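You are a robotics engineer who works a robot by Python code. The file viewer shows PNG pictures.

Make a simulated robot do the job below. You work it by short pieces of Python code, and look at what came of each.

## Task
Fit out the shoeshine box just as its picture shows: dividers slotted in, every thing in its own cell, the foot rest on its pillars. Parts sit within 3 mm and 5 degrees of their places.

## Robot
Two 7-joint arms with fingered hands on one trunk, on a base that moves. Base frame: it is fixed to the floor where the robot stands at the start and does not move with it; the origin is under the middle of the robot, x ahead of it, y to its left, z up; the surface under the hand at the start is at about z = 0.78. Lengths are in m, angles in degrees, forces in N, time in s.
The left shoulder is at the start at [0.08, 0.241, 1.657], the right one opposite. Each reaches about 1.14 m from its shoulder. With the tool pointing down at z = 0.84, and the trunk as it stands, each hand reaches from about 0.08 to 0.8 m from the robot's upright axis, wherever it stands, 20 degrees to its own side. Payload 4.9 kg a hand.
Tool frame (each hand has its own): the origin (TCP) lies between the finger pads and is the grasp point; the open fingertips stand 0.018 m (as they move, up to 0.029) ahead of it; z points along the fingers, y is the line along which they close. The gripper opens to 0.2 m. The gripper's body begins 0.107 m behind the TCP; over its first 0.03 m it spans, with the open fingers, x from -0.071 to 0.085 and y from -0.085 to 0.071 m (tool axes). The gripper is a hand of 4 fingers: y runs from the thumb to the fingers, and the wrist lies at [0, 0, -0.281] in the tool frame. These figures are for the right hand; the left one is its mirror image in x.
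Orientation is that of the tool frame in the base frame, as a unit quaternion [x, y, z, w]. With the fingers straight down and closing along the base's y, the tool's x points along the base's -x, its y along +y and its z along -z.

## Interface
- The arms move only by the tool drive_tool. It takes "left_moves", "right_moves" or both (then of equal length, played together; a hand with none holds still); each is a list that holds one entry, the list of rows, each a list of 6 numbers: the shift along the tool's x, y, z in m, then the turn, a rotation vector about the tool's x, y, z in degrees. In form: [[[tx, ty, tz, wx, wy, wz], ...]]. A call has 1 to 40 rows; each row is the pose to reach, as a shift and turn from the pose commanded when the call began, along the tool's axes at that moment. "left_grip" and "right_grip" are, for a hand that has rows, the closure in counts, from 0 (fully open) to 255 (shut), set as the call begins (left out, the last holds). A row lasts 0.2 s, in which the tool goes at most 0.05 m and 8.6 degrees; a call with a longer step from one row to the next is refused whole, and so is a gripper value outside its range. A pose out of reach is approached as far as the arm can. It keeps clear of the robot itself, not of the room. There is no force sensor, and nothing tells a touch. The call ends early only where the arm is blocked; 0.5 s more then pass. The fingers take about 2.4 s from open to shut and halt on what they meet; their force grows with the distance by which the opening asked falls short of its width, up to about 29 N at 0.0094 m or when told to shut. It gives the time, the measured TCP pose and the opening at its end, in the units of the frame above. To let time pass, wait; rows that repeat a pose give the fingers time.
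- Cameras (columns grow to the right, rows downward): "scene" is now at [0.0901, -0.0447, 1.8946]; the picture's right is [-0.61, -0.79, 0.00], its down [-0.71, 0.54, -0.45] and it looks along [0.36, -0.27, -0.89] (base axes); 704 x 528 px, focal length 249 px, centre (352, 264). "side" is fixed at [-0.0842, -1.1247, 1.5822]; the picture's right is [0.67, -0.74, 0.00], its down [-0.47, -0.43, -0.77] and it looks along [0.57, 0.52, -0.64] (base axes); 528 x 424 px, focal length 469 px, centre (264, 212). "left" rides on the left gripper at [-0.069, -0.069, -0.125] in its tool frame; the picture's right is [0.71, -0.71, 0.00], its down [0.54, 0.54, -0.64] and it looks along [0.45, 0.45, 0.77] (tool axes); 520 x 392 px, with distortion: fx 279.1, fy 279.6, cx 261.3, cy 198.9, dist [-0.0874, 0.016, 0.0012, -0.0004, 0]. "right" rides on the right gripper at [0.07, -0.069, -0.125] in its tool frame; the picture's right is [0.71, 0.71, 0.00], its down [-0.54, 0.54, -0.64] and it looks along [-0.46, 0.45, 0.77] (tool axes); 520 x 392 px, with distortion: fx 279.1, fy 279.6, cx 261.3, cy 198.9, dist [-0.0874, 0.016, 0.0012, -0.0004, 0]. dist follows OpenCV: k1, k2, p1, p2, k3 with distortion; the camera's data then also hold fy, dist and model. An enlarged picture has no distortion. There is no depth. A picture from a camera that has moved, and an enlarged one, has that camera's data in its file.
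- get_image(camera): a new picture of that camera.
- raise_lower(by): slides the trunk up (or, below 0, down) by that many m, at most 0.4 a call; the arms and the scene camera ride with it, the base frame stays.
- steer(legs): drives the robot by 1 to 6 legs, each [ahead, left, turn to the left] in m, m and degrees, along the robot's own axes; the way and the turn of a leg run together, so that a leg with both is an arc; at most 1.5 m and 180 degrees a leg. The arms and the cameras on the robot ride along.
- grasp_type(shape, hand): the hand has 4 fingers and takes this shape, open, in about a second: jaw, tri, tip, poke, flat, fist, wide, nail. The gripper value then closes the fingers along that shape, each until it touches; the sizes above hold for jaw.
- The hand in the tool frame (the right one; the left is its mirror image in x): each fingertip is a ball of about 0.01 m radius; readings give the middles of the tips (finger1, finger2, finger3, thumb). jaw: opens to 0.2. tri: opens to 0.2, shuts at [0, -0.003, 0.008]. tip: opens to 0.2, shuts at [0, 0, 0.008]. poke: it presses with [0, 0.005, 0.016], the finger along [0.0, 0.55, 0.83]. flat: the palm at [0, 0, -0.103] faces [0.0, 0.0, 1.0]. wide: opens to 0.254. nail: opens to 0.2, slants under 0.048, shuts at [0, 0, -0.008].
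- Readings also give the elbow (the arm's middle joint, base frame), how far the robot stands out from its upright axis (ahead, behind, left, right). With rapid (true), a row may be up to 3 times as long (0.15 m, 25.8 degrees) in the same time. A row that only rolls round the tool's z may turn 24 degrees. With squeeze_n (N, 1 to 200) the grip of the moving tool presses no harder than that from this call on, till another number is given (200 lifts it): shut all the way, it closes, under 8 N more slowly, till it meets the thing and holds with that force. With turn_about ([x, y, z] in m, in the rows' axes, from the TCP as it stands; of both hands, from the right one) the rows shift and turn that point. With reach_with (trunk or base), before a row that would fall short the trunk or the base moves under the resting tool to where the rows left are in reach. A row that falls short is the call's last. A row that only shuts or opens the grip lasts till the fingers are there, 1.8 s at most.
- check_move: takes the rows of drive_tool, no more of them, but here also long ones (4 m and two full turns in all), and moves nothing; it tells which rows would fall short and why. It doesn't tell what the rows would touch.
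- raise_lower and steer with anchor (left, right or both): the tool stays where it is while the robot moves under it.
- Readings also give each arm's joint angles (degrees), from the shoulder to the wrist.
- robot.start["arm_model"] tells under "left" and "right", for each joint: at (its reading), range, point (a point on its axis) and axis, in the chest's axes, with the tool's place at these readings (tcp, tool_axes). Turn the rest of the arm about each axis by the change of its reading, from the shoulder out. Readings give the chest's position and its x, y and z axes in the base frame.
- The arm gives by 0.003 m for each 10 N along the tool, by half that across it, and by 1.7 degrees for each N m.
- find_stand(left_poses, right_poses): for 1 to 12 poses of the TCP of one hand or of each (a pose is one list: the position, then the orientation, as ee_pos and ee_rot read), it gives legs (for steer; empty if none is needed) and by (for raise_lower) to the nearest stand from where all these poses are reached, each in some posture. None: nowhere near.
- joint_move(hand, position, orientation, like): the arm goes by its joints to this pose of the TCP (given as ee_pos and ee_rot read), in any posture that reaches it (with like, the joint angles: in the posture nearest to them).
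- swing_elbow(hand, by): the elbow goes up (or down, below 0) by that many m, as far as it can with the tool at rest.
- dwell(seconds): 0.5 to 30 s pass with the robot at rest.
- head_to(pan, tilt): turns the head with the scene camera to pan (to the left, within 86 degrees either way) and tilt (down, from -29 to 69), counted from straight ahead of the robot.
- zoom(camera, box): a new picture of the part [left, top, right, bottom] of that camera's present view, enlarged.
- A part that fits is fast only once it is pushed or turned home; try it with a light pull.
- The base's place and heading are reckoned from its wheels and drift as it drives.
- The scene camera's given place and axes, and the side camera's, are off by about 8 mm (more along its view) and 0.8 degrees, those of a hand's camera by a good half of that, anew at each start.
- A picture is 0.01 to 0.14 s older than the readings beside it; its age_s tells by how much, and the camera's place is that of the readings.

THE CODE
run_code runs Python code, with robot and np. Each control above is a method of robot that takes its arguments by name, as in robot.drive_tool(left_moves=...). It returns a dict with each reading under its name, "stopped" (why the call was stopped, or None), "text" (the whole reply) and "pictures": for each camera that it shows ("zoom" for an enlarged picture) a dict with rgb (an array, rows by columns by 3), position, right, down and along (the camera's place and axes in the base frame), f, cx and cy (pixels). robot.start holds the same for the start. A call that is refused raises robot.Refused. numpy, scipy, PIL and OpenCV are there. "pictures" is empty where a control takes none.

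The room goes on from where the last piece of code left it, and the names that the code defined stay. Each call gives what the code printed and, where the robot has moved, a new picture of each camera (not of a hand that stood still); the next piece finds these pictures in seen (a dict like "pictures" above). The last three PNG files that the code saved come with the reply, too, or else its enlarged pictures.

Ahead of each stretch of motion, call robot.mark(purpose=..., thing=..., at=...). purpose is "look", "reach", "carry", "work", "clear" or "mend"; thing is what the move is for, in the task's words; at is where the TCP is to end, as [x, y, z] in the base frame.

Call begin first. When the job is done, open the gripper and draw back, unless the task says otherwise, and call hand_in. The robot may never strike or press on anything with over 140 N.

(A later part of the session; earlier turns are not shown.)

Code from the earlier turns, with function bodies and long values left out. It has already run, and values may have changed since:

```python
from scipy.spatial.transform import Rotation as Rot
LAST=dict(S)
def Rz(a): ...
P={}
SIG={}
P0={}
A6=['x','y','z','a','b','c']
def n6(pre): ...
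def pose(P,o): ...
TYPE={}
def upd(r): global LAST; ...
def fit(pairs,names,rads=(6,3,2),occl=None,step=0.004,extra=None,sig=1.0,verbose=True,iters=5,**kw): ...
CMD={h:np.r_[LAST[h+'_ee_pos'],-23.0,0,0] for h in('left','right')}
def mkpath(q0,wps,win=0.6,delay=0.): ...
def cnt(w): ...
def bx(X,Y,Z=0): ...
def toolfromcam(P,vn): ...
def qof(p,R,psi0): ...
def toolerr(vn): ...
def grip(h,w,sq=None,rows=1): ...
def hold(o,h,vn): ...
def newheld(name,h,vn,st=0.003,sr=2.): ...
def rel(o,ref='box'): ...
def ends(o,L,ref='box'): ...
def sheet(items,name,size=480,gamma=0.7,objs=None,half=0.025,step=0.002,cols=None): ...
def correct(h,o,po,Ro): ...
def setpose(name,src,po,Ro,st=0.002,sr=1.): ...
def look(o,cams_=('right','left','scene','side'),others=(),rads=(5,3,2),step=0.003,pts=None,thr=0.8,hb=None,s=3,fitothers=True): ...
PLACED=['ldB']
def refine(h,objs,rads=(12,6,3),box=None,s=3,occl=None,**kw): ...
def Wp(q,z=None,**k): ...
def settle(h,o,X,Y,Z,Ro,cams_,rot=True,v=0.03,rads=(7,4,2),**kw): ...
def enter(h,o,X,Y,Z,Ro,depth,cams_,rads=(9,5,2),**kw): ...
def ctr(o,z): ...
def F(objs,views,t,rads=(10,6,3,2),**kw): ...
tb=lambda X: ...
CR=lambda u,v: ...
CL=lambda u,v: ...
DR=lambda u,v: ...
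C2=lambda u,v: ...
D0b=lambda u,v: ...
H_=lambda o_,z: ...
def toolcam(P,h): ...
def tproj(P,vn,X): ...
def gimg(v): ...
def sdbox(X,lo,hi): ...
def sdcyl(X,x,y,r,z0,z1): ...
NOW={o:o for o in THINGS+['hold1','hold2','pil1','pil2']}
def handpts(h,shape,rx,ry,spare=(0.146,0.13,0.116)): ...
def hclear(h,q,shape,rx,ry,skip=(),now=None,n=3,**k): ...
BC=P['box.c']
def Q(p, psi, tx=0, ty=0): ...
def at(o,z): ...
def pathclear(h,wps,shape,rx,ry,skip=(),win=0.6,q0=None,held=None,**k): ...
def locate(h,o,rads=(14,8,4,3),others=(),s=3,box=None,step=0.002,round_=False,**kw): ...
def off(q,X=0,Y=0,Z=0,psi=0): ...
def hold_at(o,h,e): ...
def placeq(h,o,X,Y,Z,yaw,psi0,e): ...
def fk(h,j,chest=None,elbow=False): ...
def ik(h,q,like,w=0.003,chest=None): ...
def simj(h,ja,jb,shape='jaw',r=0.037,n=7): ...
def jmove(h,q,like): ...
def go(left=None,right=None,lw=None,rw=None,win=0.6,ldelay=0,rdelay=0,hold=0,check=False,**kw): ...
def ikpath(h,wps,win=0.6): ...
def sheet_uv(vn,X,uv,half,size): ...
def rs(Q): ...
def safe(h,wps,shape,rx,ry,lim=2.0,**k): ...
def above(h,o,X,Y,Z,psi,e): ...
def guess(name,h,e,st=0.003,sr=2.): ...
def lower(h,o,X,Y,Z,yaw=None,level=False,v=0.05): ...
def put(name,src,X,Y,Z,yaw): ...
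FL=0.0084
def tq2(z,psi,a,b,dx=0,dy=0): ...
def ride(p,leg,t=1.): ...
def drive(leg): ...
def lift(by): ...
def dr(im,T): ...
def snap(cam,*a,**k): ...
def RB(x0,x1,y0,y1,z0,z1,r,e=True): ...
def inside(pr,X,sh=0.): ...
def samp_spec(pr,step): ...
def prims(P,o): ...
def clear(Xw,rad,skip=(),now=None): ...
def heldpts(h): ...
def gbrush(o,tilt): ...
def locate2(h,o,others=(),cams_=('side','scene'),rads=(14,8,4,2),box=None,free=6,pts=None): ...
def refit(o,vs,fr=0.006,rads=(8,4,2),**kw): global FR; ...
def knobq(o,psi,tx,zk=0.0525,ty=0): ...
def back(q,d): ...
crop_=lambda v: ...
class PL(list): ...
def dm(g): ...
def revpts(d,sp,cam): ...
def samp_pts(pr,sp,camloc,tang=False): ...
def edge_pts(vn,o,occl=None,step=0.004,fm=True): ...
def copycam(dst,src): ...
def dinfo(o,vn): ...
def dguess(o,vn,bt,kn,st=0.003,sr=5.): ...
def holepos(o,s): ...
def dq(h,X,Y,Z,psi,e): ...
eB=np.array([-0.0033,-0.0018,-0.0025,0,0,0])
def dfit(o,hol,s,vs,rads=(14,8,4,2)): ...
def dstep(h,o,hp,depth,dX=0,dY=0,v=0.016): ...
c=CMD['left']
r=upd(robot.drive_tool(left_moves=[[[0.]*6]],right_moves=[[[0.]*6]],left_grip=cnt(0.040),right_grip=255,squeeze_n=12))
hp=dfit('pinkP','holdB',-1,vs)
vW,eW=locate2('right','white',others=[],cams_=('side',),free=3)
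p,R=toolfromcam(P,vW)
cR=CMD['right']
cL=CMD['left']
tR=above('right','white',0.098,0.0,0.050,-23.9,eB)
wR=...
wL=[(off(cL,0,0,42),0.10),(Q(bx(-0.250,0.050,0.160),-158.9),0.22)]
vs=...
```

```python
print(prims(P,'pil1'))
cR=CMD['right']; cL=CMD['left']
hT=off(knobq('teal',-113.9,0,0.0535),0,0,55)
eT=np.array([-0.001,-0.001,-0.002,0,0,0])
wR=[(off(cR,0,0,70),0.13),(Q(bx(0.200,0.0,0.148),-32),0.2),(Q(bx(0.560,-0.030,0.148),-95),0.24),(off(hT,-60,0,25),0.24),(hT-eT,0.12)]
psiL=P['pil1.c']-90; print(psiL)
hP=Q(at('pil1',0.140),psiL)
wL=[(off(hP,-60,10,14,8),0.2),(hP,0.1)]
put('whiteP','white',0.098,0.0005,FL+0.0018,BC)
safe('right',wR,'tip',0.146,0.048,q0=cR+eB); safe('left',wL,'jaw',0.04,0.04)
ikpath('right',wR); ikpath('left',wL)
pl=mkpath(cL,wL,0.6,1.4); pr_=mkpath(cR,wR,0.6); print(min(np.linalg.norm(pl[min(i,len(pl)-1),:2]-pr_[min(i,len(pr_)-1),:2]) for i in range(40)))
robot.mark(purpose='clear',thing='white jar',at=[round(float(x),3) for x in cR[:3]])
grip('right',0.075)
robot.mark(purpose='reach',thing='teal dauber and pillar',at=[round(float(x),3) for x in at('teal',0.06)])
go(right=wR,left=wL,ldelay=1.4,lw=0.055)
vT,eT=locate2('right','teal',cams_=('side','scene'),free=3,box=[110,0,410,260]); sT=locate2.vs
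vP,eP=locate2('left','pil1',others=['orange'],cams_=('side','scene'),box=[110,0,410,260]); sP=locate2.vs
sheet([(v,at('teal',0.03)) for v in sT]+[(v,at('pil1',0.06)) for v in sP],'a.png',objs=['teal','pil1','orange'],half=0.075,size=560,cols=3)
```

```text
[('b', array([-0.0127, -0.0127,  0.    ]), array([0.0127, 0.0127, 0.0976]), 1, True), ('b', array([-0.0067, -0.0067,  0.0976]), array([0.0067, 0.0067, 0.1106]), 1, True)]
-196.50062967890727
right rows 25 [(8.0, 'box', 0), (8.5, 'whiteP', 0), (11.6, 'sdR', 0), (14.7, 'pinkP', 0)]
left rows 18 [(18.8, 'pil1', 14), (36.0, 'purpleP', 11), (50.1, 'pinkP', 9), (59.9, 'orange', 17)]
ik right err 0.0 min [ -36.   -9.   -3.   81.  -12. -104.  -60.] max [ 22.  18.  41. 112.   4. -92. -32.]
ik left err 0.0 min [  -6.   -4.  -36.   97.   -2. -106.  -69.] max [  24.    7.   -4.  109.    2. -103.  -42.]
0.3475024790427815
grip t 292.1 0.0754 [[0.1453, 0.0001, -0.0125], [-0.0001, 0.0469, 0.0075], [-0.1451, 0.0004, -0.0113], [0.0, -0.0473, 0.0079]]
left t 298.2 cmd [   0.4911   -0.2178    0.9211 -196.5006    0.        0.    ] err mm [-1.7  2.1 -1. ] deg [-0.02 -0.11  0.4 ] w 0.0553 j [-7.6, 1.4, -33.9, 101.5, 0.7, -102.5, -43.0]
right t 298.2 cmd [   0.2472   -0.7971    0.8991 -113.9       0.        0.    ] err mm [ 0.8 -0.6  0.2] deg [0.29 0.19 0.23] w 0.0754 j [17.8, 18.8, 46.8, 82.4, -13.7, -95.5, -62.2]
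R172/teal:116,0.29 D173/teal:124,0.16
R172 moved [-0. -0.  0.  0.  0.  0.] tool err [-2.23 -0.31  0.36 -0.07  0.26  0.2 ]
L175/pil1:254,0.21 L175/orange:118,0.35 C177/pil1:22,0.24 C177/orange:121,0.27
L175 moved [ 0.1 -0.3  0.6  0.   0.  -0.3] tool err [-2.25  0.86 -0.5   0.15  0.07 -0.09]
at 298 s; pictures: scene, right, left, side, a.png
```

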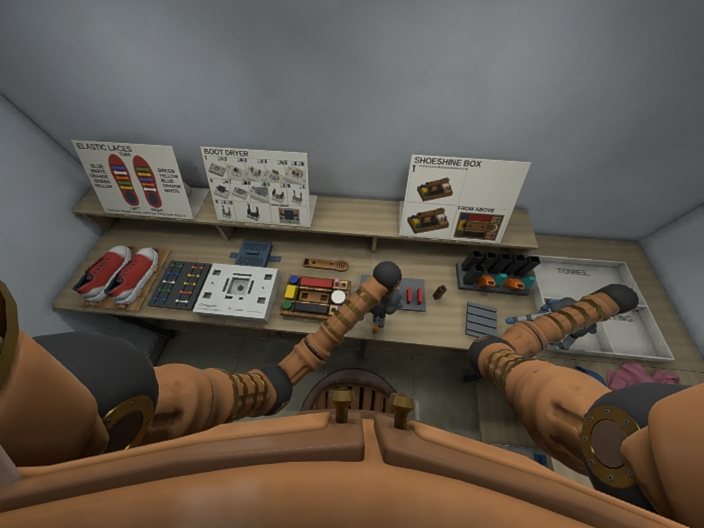

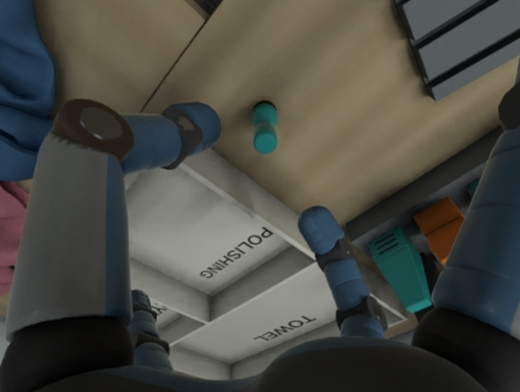

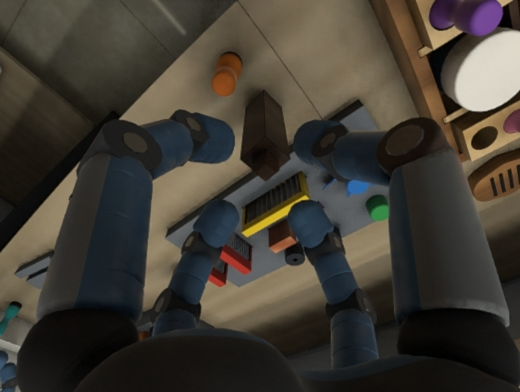

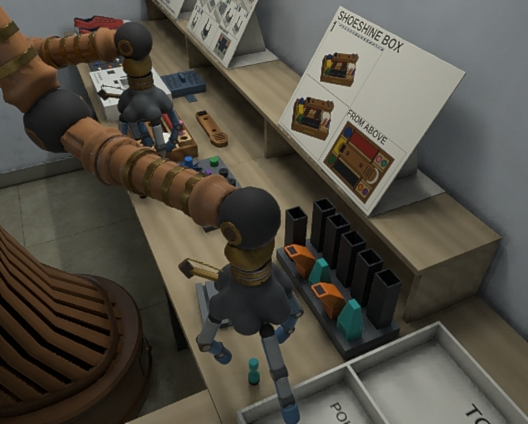

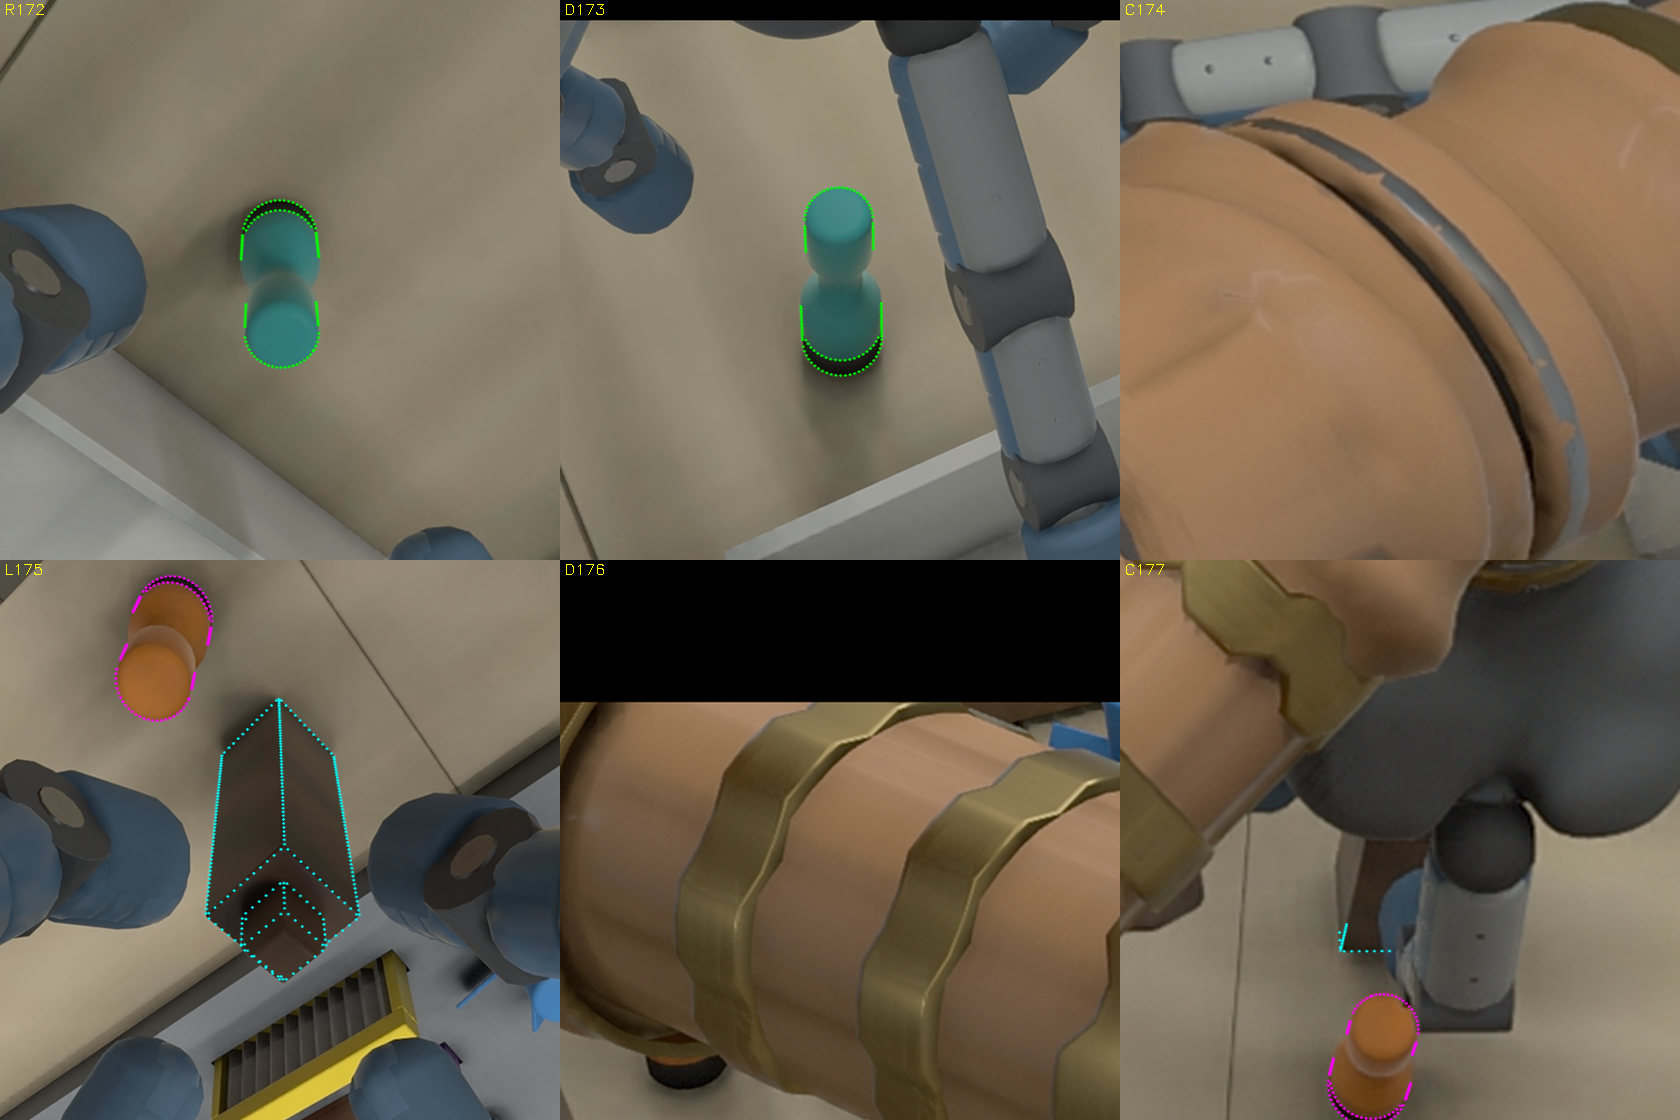

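```python
vs=look(None,cams_=('scene',),others=PLACED); vC2=vs[0]
for k,sg in zip(A6,(0.003,0.003,0.0003,0.05,0.05,0.01)): P0['whiteP.'+k]=P['whiteP.'+k]; SIG['whiteP.'+k]=sg
fit([(vC2,'box'),(vC2,'whiteP')],n6('v_'+vC2)+n6('whiteP'),rads=(7,4,2),occl=look.occ,step=0.002); print(rel('whiteP'))
eT[3:]=0; eP[4:]=0
gT=knobq('teal',-113.9,0,0.052); gP=Q(at('pil1',0.092),P['pil1.c']-90)
eT2=eT+[-0.0005,-0.0005,-0.0012,0,0,0]
safe('right',[(gT,0.06)],'tip',0.146,0.035,q0=CMD['right']+eT,skip=['bin']); safe('left',[(gP,0.06)],'jaw',0.036,0.036,q0=CMD['left']+eP)
go(right=[(gT-eT2,0.055)],left=[(gP-eP,0.05)],rw=0.042,lw=0.048,win=0.5)
vT,eT=locate2('right','teal',cams_=('side',),free=3,box=[160,30,360,230]); sT=locate2.vs
vP,eP=locate2('left','pil1',others=['orange'],cams_=(),box=[110,0,410,260]); sP=locate2.vs
p,R=toolfromcam(P,vT); print('knob',((at('teal',0.052)-p)@R*1000).round(1)); p,R=toolfromcam(P,vP); print('pil',((at('pil1',0.084)-p)@R*1000).round(1),P['pil1.c']-90-qof(p,R,-196)[3])
sheet([(v,at('teal',0.03)) for v in sT]+[(v,at('pil1',0.06)) for v in sP],'a.png',objs=['teal','pil1','orange'],half=0.075,size=560,cols=3)
sheet([(vC2,bx(0,0,0.04))],'b.png',objs=['whiteP']+[o for o in look.occ if o!='whiteP'],half=0.16,size=1000)
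```

```text
C178/box:878,0.15 C178/whiteP:30,0.15
(array([97.3057,  1.4768, 10.2071]), array([-0.    ,  0.0008,  0.0095]))
right rows 8 [(15.8, 'teal', 4), (28.4, 'rack', 7), (41.3, 'table', 7), (93.8, 'nozz', 7)]
left rows 7 [(12.5, 'pil1', 3), (13.0, 'orange', 6), (37.0, 'yfin', 6), (39.9, 'fanb', 6)]
left t 300.1 cmd [   0.4934   -0.2189    0.8736 -196.9483    0.        0.    ] err mm [-0.6  1.2 -0.7] deg [-0.08  0.24  0.27] w 0.0486 j [-7.5, 1.4, -33.5, 95.1, 1.0, -96.0, -43.9]
right t 300.1 cmd [   0.249    -0.7973    0.8414 -113.9       0.        0.    ] err mm [-0.8 -2.2  0.7] deg [0.29 0.19 0.07] w 0.0437 j [19.8, 19.3, 46.4, 73.5, -14.0, -87.3, -61.8]
R179/teal:122,0.23 D180/teal:112,0.14
R179 moved [ 0.   0.  -0.1  0.   0.   0. ] tool err [-2.81 -1.7  -0.12 -0.1   0.33  0.23]
L181/pil1:206,0.27 L181/orange:115,0.22
L181 moved [-0.1  0.   0.1  0.   0.  -0.1] tool err [-1.06 -0.1   1.17  0.08 -0.26  0.15]
knob [ 0.9 -0.2  8.2]
pil [-1.5 -0.6  9.7] 0.015533711918465087
at 300 s; pictures: scene, right, left, side, a.png, b.png
```

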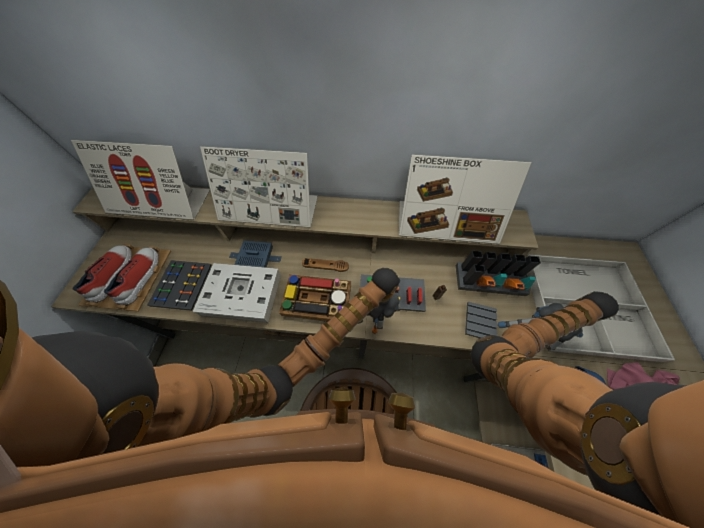

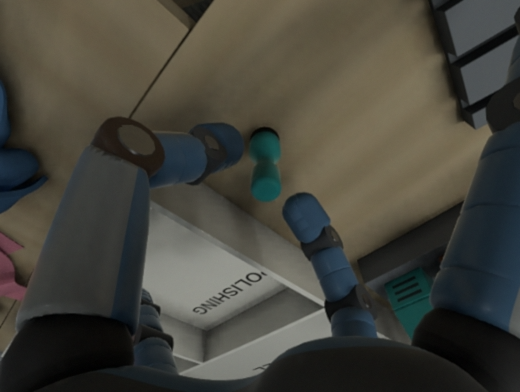

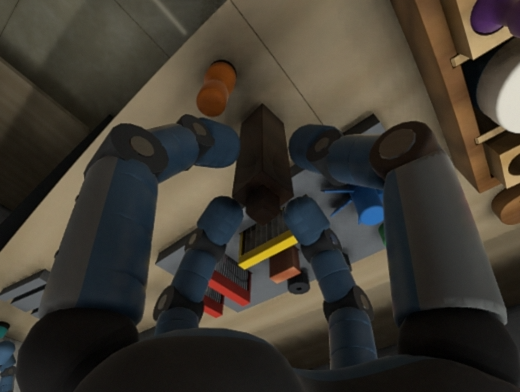

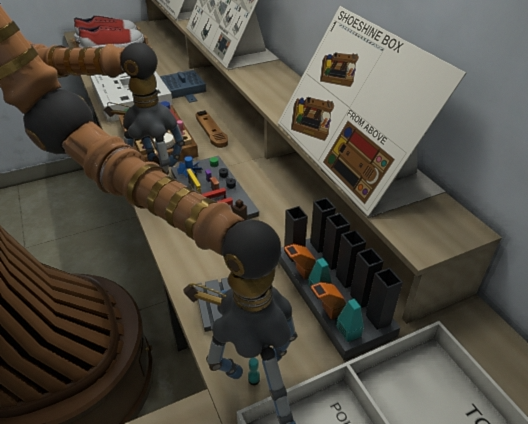

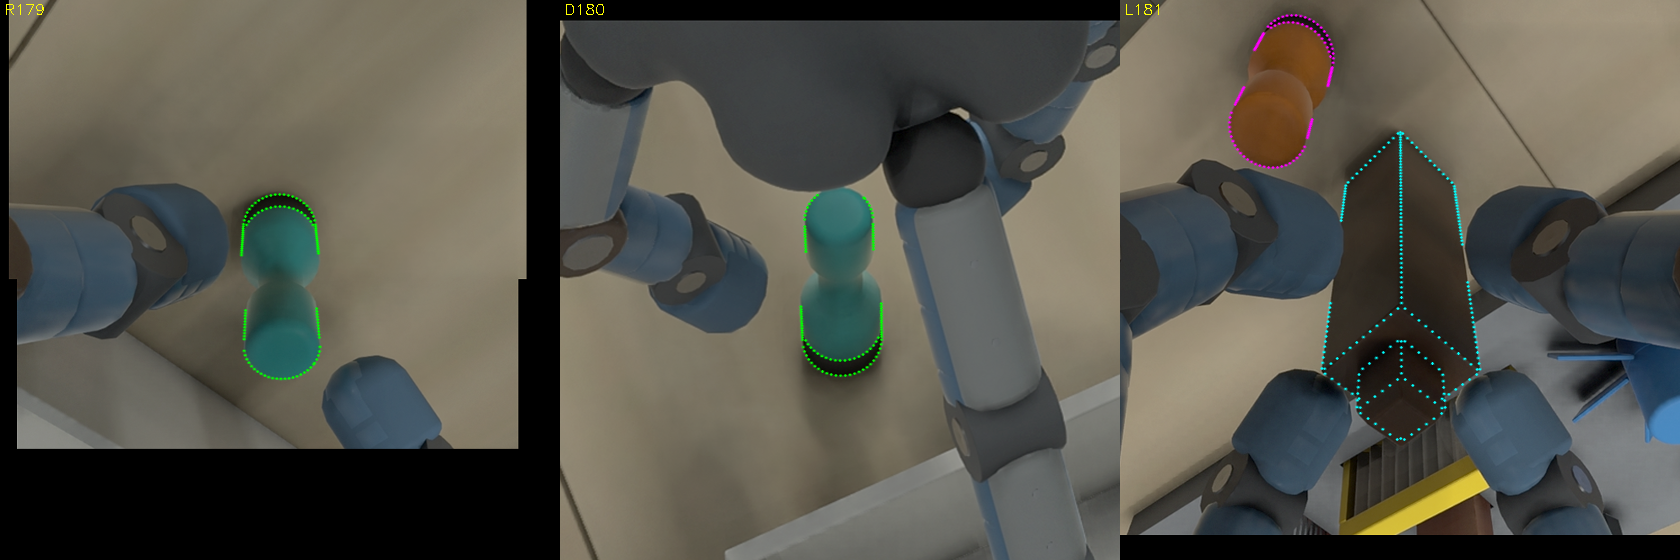

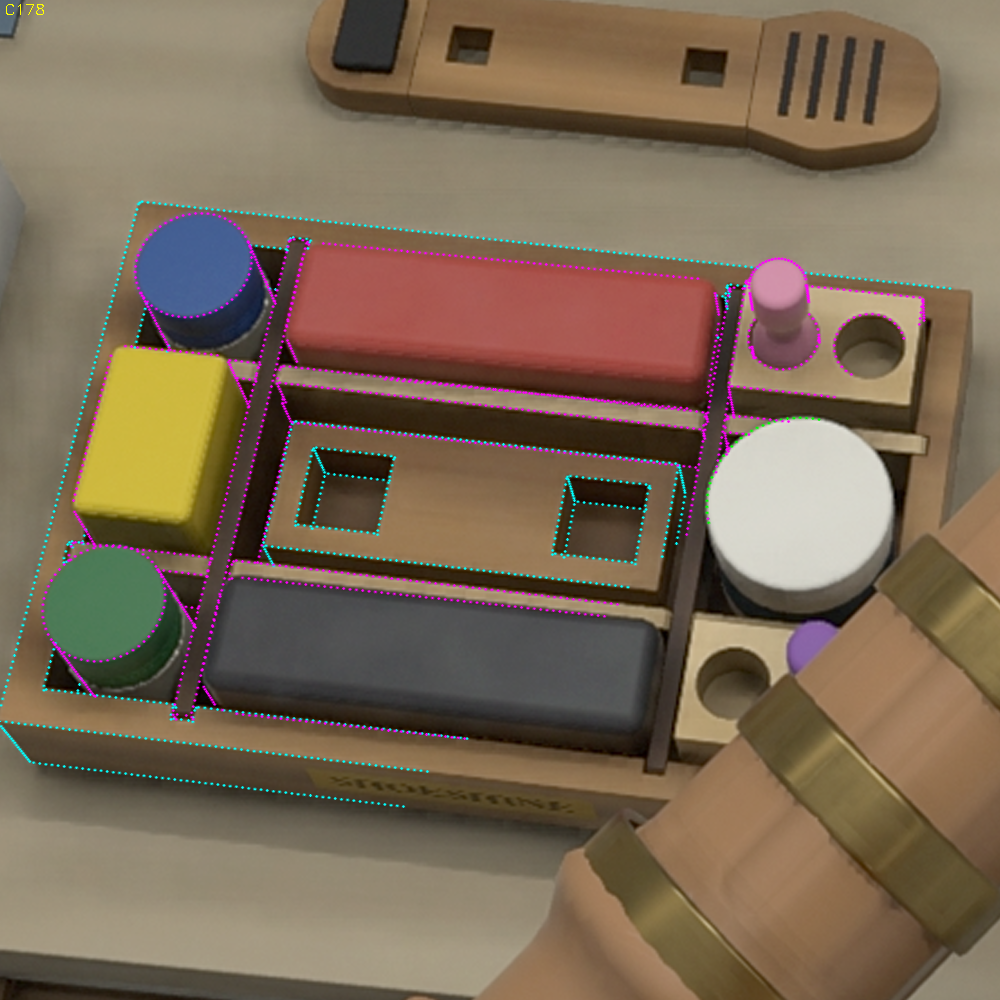

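```python
r=upd(robot.drive_tool(left_moves=[[[0.]*6]],right_moves=[[[0.]*6]],left_grip=255,right_grip=255,squeeze_n=7))
for h in('right','left'): print(h,r['t'],r[h+'_width'],r[h+'_fingertips'])
vL2=snap('left',box=[110,0,410,260],s=3); copycam(vL2,vP); vR2=snap('right',box=[160,30,360,230],s=4); copycam(vR2,vT)
setpose('pil1h','pil1',*pose(P,'pil1'),0.002,3.); fit([(vL2,'pil1h'),(vL2,'orange')],n6('pil1h')+n6('v_'+vL2),rads=(10,6,3,2),step=0.002); print(rel('pil1h'),rel('pil1'))
setpose('tealh','teal',*pose(P,'teal'),0.002,4.); SIG['tealh.c']=0.01; fit([(vR2,'tealh')],n6('tealh'),rads=(14,8,4,2),step=0.002); dinfo('tealh',vR2)
sheet([(vL2,at('pil1',0.06)),(vR2,at('teal',0.03))],'a.png',objs=['pil1h','tealh'],half=0.06,size=600)
```

```text
right 302.0 0.0143 [[0.1344, 0.0002, -0.0032], [-0.0004, 0.014, 0.006], [-0.1305, 0.0001, -0.0014], [-0.0003, -0.014, 0.0062]]
left 302.0 0.0237 [[-0.02, 0.0006, 0.0076], [0.0, 0.0198, 0.0075], [0.0208, -0.0011, 0.0076], [-0.0007, -0.021, 0.0075]]
L182/pil1h:135,0.43 L182/orange:115,0.16
(array([263.3649, -56.3778,   0.6384]), array([ 7.4336, -0.4363,  0.1961])) (array([263.8403, -56.675 ,  -0.2892]), array([ 7.0326, -0.0027,  0.0118]))
R183/tealh:100,0.18
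tealh bottom in tool [ 0.3 -0.5 59.5] axis [-0.1  0.8] knob [0.2 0.2 8. ]
at 302 s; pictures: scene, right, left, side, a.png
```

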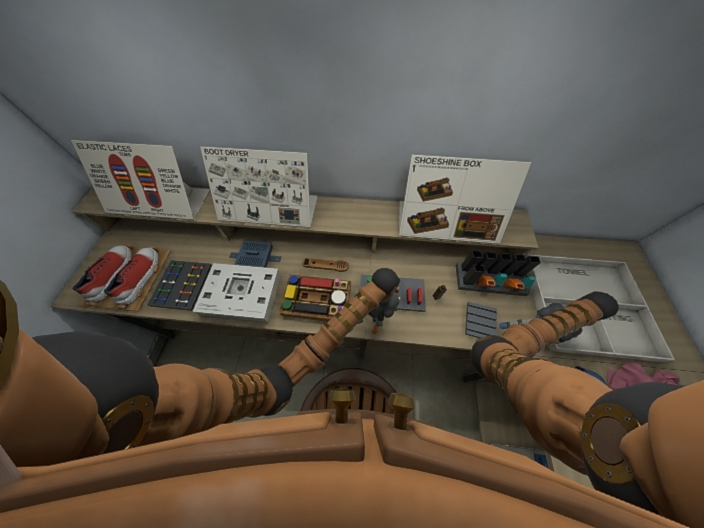

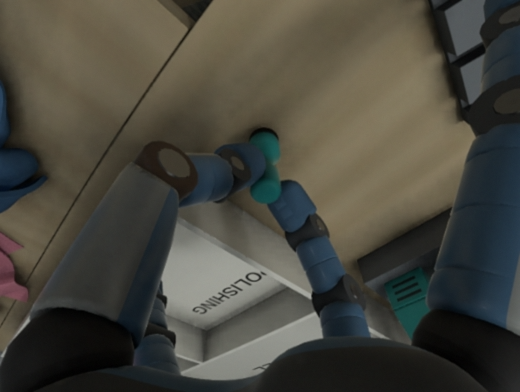

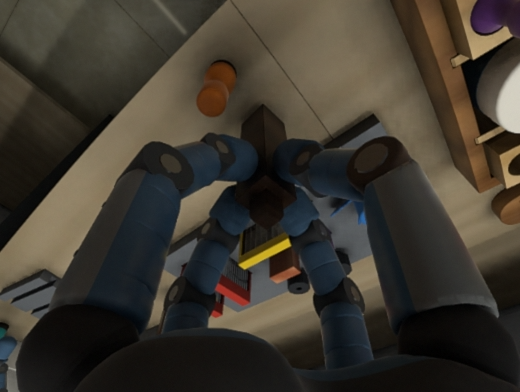

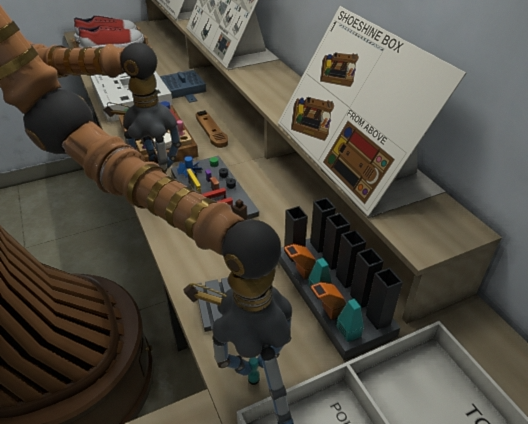

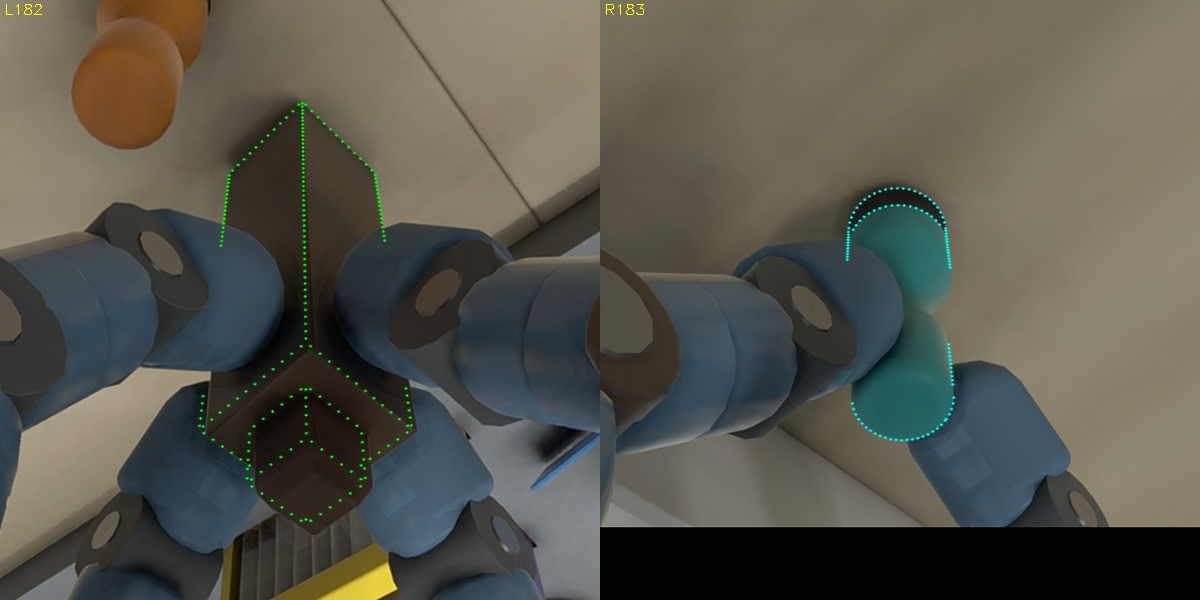

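```python
p,R=toolfromcam(P,vL2); b=at('pil1',0); k=p+R@[0.0003,0.0003,0.0097]; ax=(k-b)/np.linalg.norm(k-b); dR=Rot.align_vectors([ax],[[0,0,1]])[0].as_matrix()
setpose('pil1h','pil1',b,dR@pose(P,'pil1')[1],0.001,2.); fit([(vL2,'pil1h')],n6('pil1h'),rads=(5,3,2),step=0.002); print(rel('pil1h'))
sheet([(vL2,at('pil1',0.06))],'b.png',objs=['pil1h'],half=0.06,size=600)
hold('pil1h','left',vL2); hold('tealh','right',vR2); NOW.pop('pil1'); NOW.pop('teal')
print([(a*1000,b*1000) for k,a,b,s,e in prims(P,'box')][-3:])
cL=CMD['left']; cR=CMD['right']; eL=np.array([-0.0014,0.0012,0.0005,0,0,0])
tL=placeq('left','pil1h',-0.0519,0,0.0405,BC,-203.9,eL); print(tL)
wL=[(off(cL,0,4,45),0.10),(Q(bx(0.215,-0.010,0.168),-199),0.14),(Q(bx(0.130,0.0,0.170),-202),0.18),(off(tL,25,0,34),0.18),(off(tL,0,0,14),0.1),(tL,0.06)]
wR=[(off(cR,0,0,35),0.07)]
safe('left',wL,'jaw',0.021,0.021,held=heldpts('left'),q0=cL+eP,skip=['table']); ikpath('left',wL)
robot.mark(purpose='carry',thing='pillar',at=[round(float(x),3) for x in tL[:3]])
go(left=wL,right=wR,squeeze_n=14)
guess('pil1h','left',eL,0.003,2.)
vs=look('pil1h',cams_=('left','side','scene'),others=PLACED,hb=[110,0,410,260],s=4,rads=(10,6,3,2),step=0.002,fitothers=False); print(toolerr(vs[0]))
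sheet([(v,bx(-0.052,0,0.07)) for v in vs],'a.png',objs=['pil1h','box'],half=0.07,size=640,gamma=0.55)
```

```text
L182/pil1h:171,0.35
(array([263.4061, -56.5166,   0.6454]), array([ 7.3752, -1.1504,  0.0554]))
[(array([-73.876 , -21.7346,   8.0733]), array([53.651 , 21.7092, 33.67  ])), (array([-65.2863, -13.4383,  11.604 ]), array([-38.4351,  13.4129,  33.67  ])), (array([ 18.5169, -13.4383,  11.604 ]), array([45.368 , 13.4129, 33.67  ]))]
[   0.6714    0.0463    0.9142 -204.2492   -0.9164   -0.7851]
left rows 18 [(6.0, 'box', 17), (12.4, 'whiteP', 10), (16.8, 'ldB', 17), (17.2, 'sdL', 16)]
ik left err 0.0 min [  -8.   -4.  -34.   96.   -1. -107.  -95.] max [ 14.   4. -11. 110.   2. -98. -44.]
left t 306.0 cmd [   0.6714    0.0463    0.9142 -204.2492   -0.9164   -0.7851] err mm [-1.9  2.8 -0.7] deg [0.05 0.04 0.24] w 0.0238 j [18.9, -5.1, -15.8, 107.0, -0.7, -100.9, -95.7]
right t 306.0 cmd [   0.249    -0.7973    0.8764 -113.9       0.        0.    ] err mm [ 1.1 -2.4 -1.4] deg [0.29 0.19 0.07] w 0.0144 j [19.0, 19.0, 46.0, 78.6, -13.6, -92.2, -61.8]
L184/box:752,0.53 L184/pil1h:182,0.41 D185/box:321,0.16 D185/pil1h:160,0.50 C186/box:1070,0.19 C186/pil1h:99,0.41
pil1h (array([-50.921 ,  -0.3373,  39.3946]), array([-0.6816, -0.4565, -0.1128])) sd [np.float64(0.04), np.float64(0.07), np.float64(0.14), np.float64(0.06), np.float64(0.05), np.float64(0.11)]
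[-0.0018  0.0006 -0.001   0.0179  0.0455  0.0804]
at 306 s; pictures: scene, right, left, side, b.png, a.png
```

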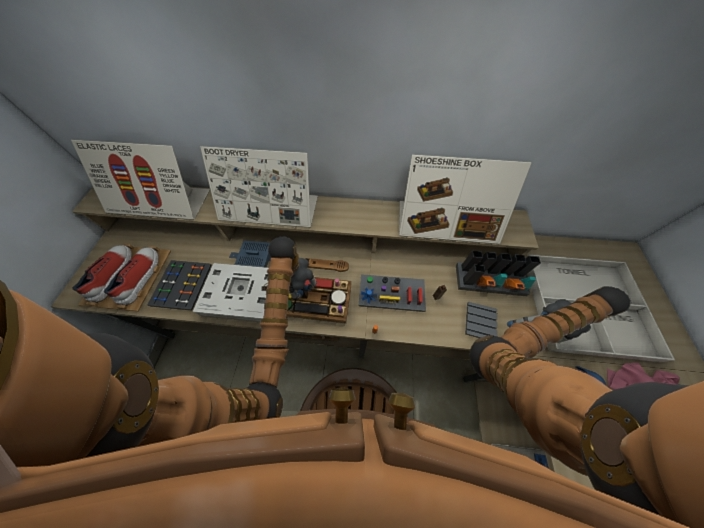

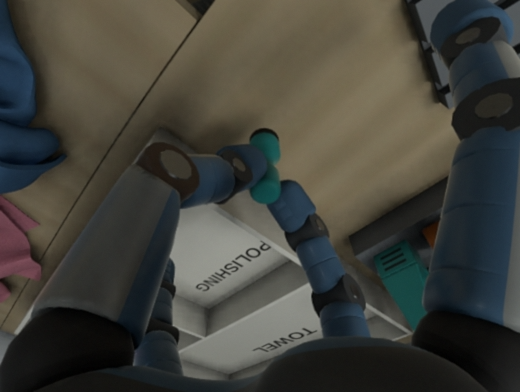

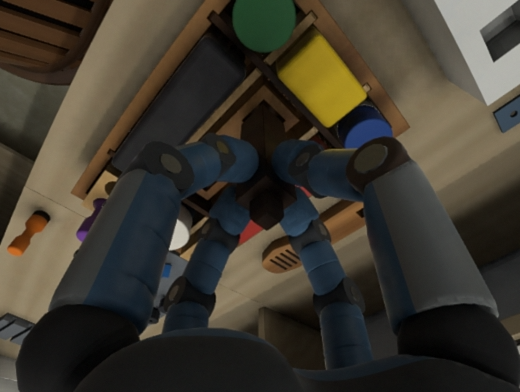

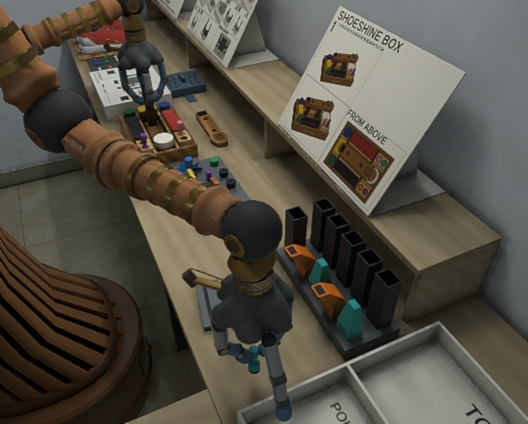

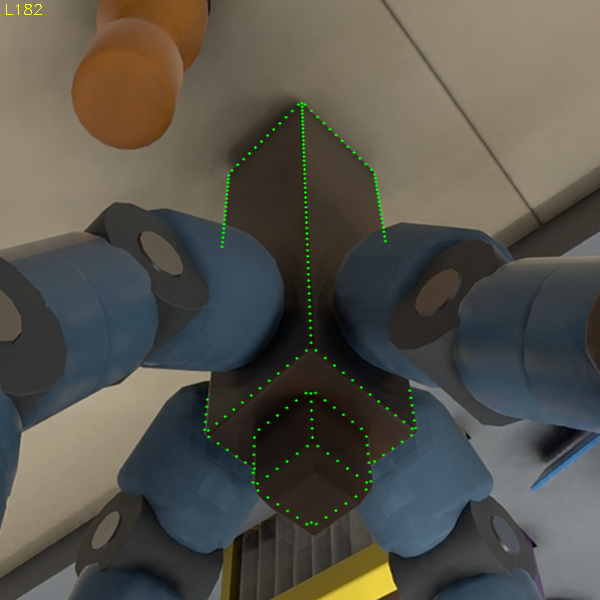

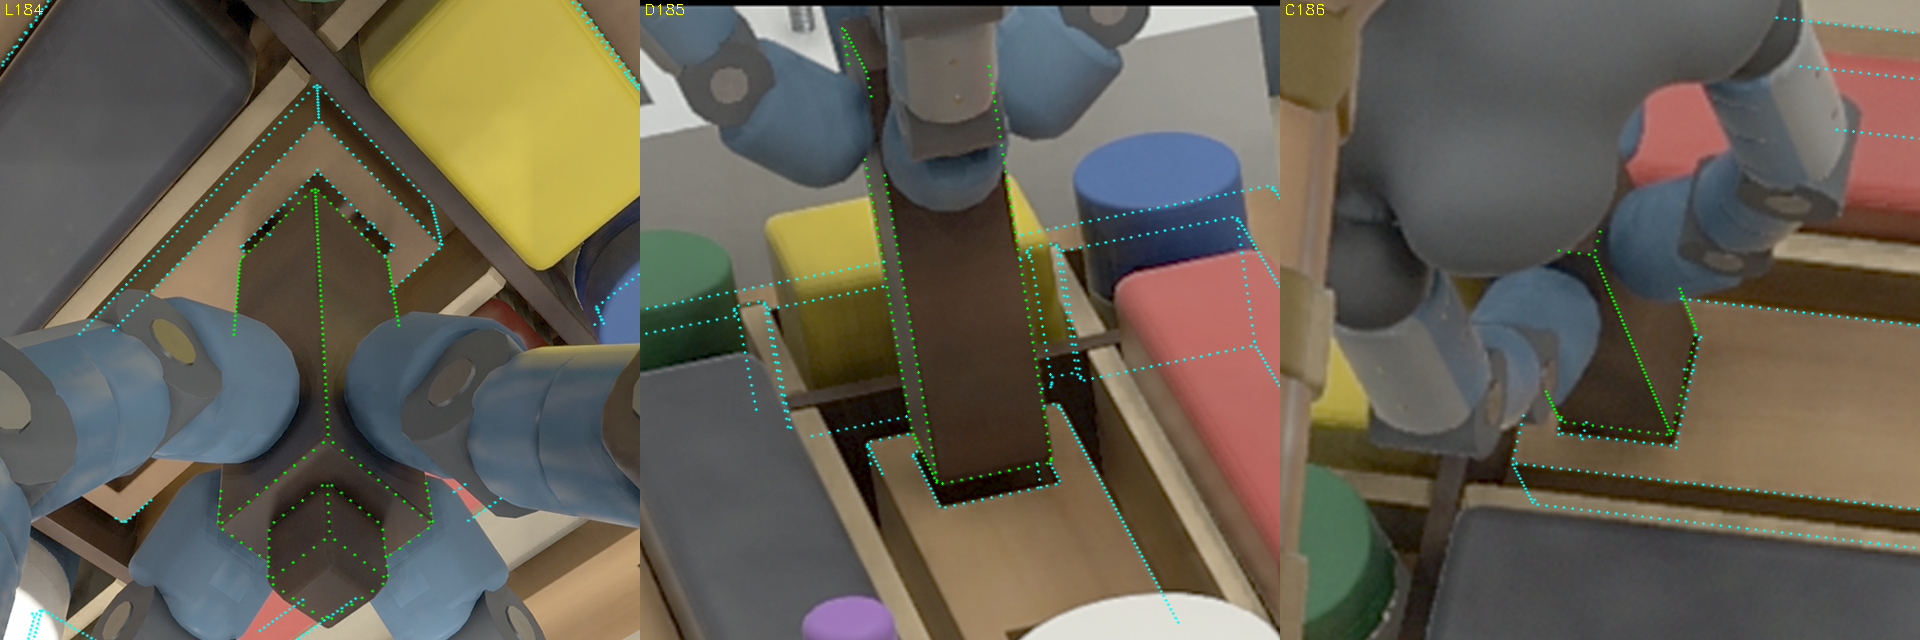

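```python
def pstep(h,o,X,depth,dY=0,cams_=('side','scene')):
    p,R=pose(P,o); z0=tb(p)[2]/1000; yaw=BC+90*round((P[o+'.c']-BC)/90)
    t1=correct(h,o,bx(X,dY,z0-0.002),Rz(yaw)); t2=t1.copy(); t2[2]-=z0-0.002-(0.0337-depth); print('corr',((t1-CMD[h])*[1000,1000,1000,1,1,1]).round(2))
    go(**{h:[(t1,0.008,6),(t2,0.016)]},win=0.2); setpose(o,o,bx(X,0,0.0337-depth),Rz(yaw),0.002,2.)
    vs=look(o,cams_=(h,)+cams_,others=PLACED,hb=[110,0,410,260],s=4,rads=(10,6,3,2),step=0.002,fitothers=False); print(toolerr(vs[0]))
    sheet([(v,bx(X,0,0.06)) for v in vs],'a.png',objs=[o,'box'],half=0.07,size=640,gamma=0.55); return vs
robot.mark(purpose='carry',thing='pillar',at=[round(float(x),3) for x in CMD['left'][:3]-[0,0,0.028]])
vs=pstep('left','pil1h',-0.0521,0.005)
```

```text
corr [ 0.04  1.07 -1.99  0.68 -0.06 -0.48]
left t 307.5 cmd [   0.6714    0.0473    0.9035 -203.5708   -0.9744   -1.2646] err mm [-2.5  2.  -0.2] deg [-0.11 -0.03 -0.08] w 0.0238 j [18.9, -5.6, -15.7, 106.1, -0.9, -99.0, -95.3]
L187/box:735,0.47 L187/pil1h:182,0.36 D188/box:315,0.14 D188/pil1h:142,0.43 C189/box:1062,0.19 C189/pil1h:90,0.41
pil1h (array([-51.6624,   0.1525,  30.3352]), array([-0.0458,  0.2693, -0.191 ])) sd [np.float64(0.04), np.float64(0.06), np.float64(0.14), np.float64(0.06), np.float64(0.05), np.float64(0.11)]
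[-0.002   0.0004  0.0003 -0.147  -0.026   0.0325]
at 308 s; pictures: scene, left, side, a.png
```

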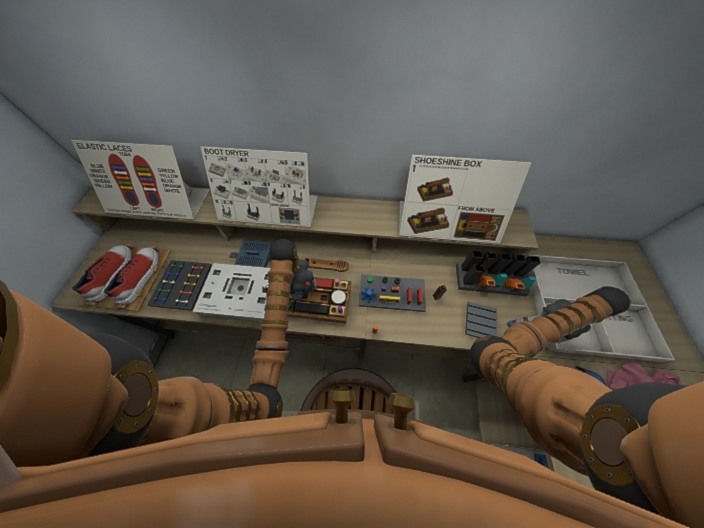

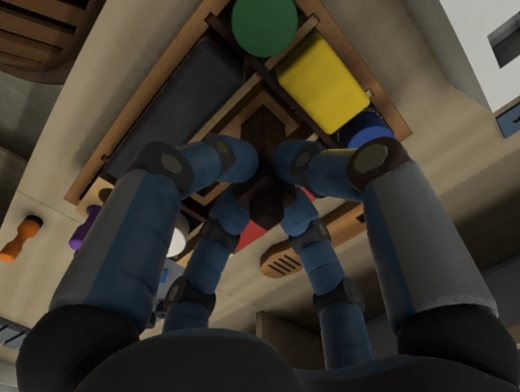

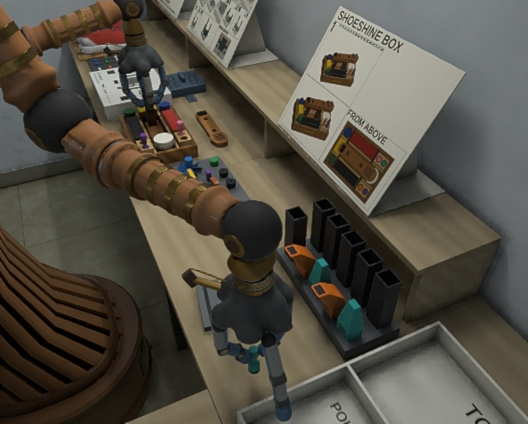

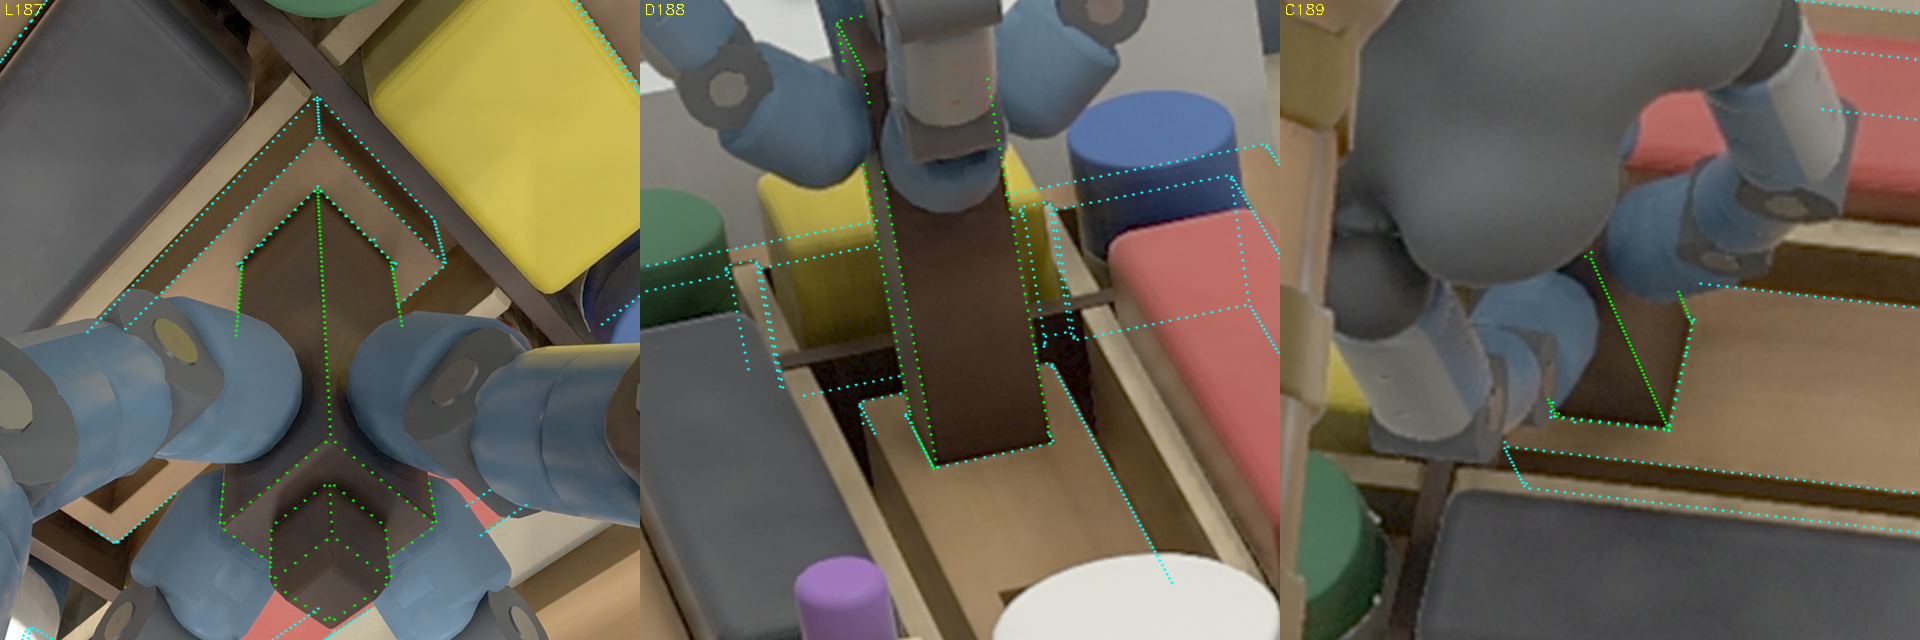

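```python
robot.mark(purpose='work',thing='pillar',at=[round(float(x),3) for x in CMD['left'][:3]-[0,0,0.021]])
c=CMD['left']; go(left=[(off(c,-0.4,0,-16),0.025),(off(c,-0.4,0,-21.2),0.012)],win=0.3)
setpose('pil1h','pil1h',bx(-0.0519,0,0.0116),Rz(BC),0.002,2.)
vs=look('pil1h',cams_=('left','side','scene'),others=PLACED,hb=[110,0,410,260],s=4,rads=(12,6,3,2),step=0.002,fitothers=False); print(toolerr(vs[0]))
sheet([(v,bx(-0.052,0,0.06)) for v in vs],'a.png',objs=['pil1h','box'],half=0.07,size=640,gamma=0.55)
```

```text
left t 309.2 cmd [   0.6716    0.0477    0.8823 -203.5708   -0.9744   -1.2646] err mm [-2.   2.1  4.5] deg [-0.14 -0.14  0.03] w 0.0239 j [18.8, -5.7, -15.4, 103.8, -0.9, -96.5, -95.5]
L190/box:684,0.60 L190/pil1h:139,0.49 D191/box:313,0.15 D191/pil1h:115,0.29 C192/box:1039,0.20 C192/pil1h:43,0.13
pil1h (array([-51.2464,  -0.2059,  14.0862]), array([ 0.3178, -0.1823, -0.6288])) sd [np.float64(0.09), np.float64(0.17), np.float64(0.15), np.float64(0.13), np.float64(0.07), np.float64(0.16)]
[-0.0015  0.      0.0045 -0.2024  0.1055 -0.145 ]
at 309 s; pictures: scene, left, side, a.png
```

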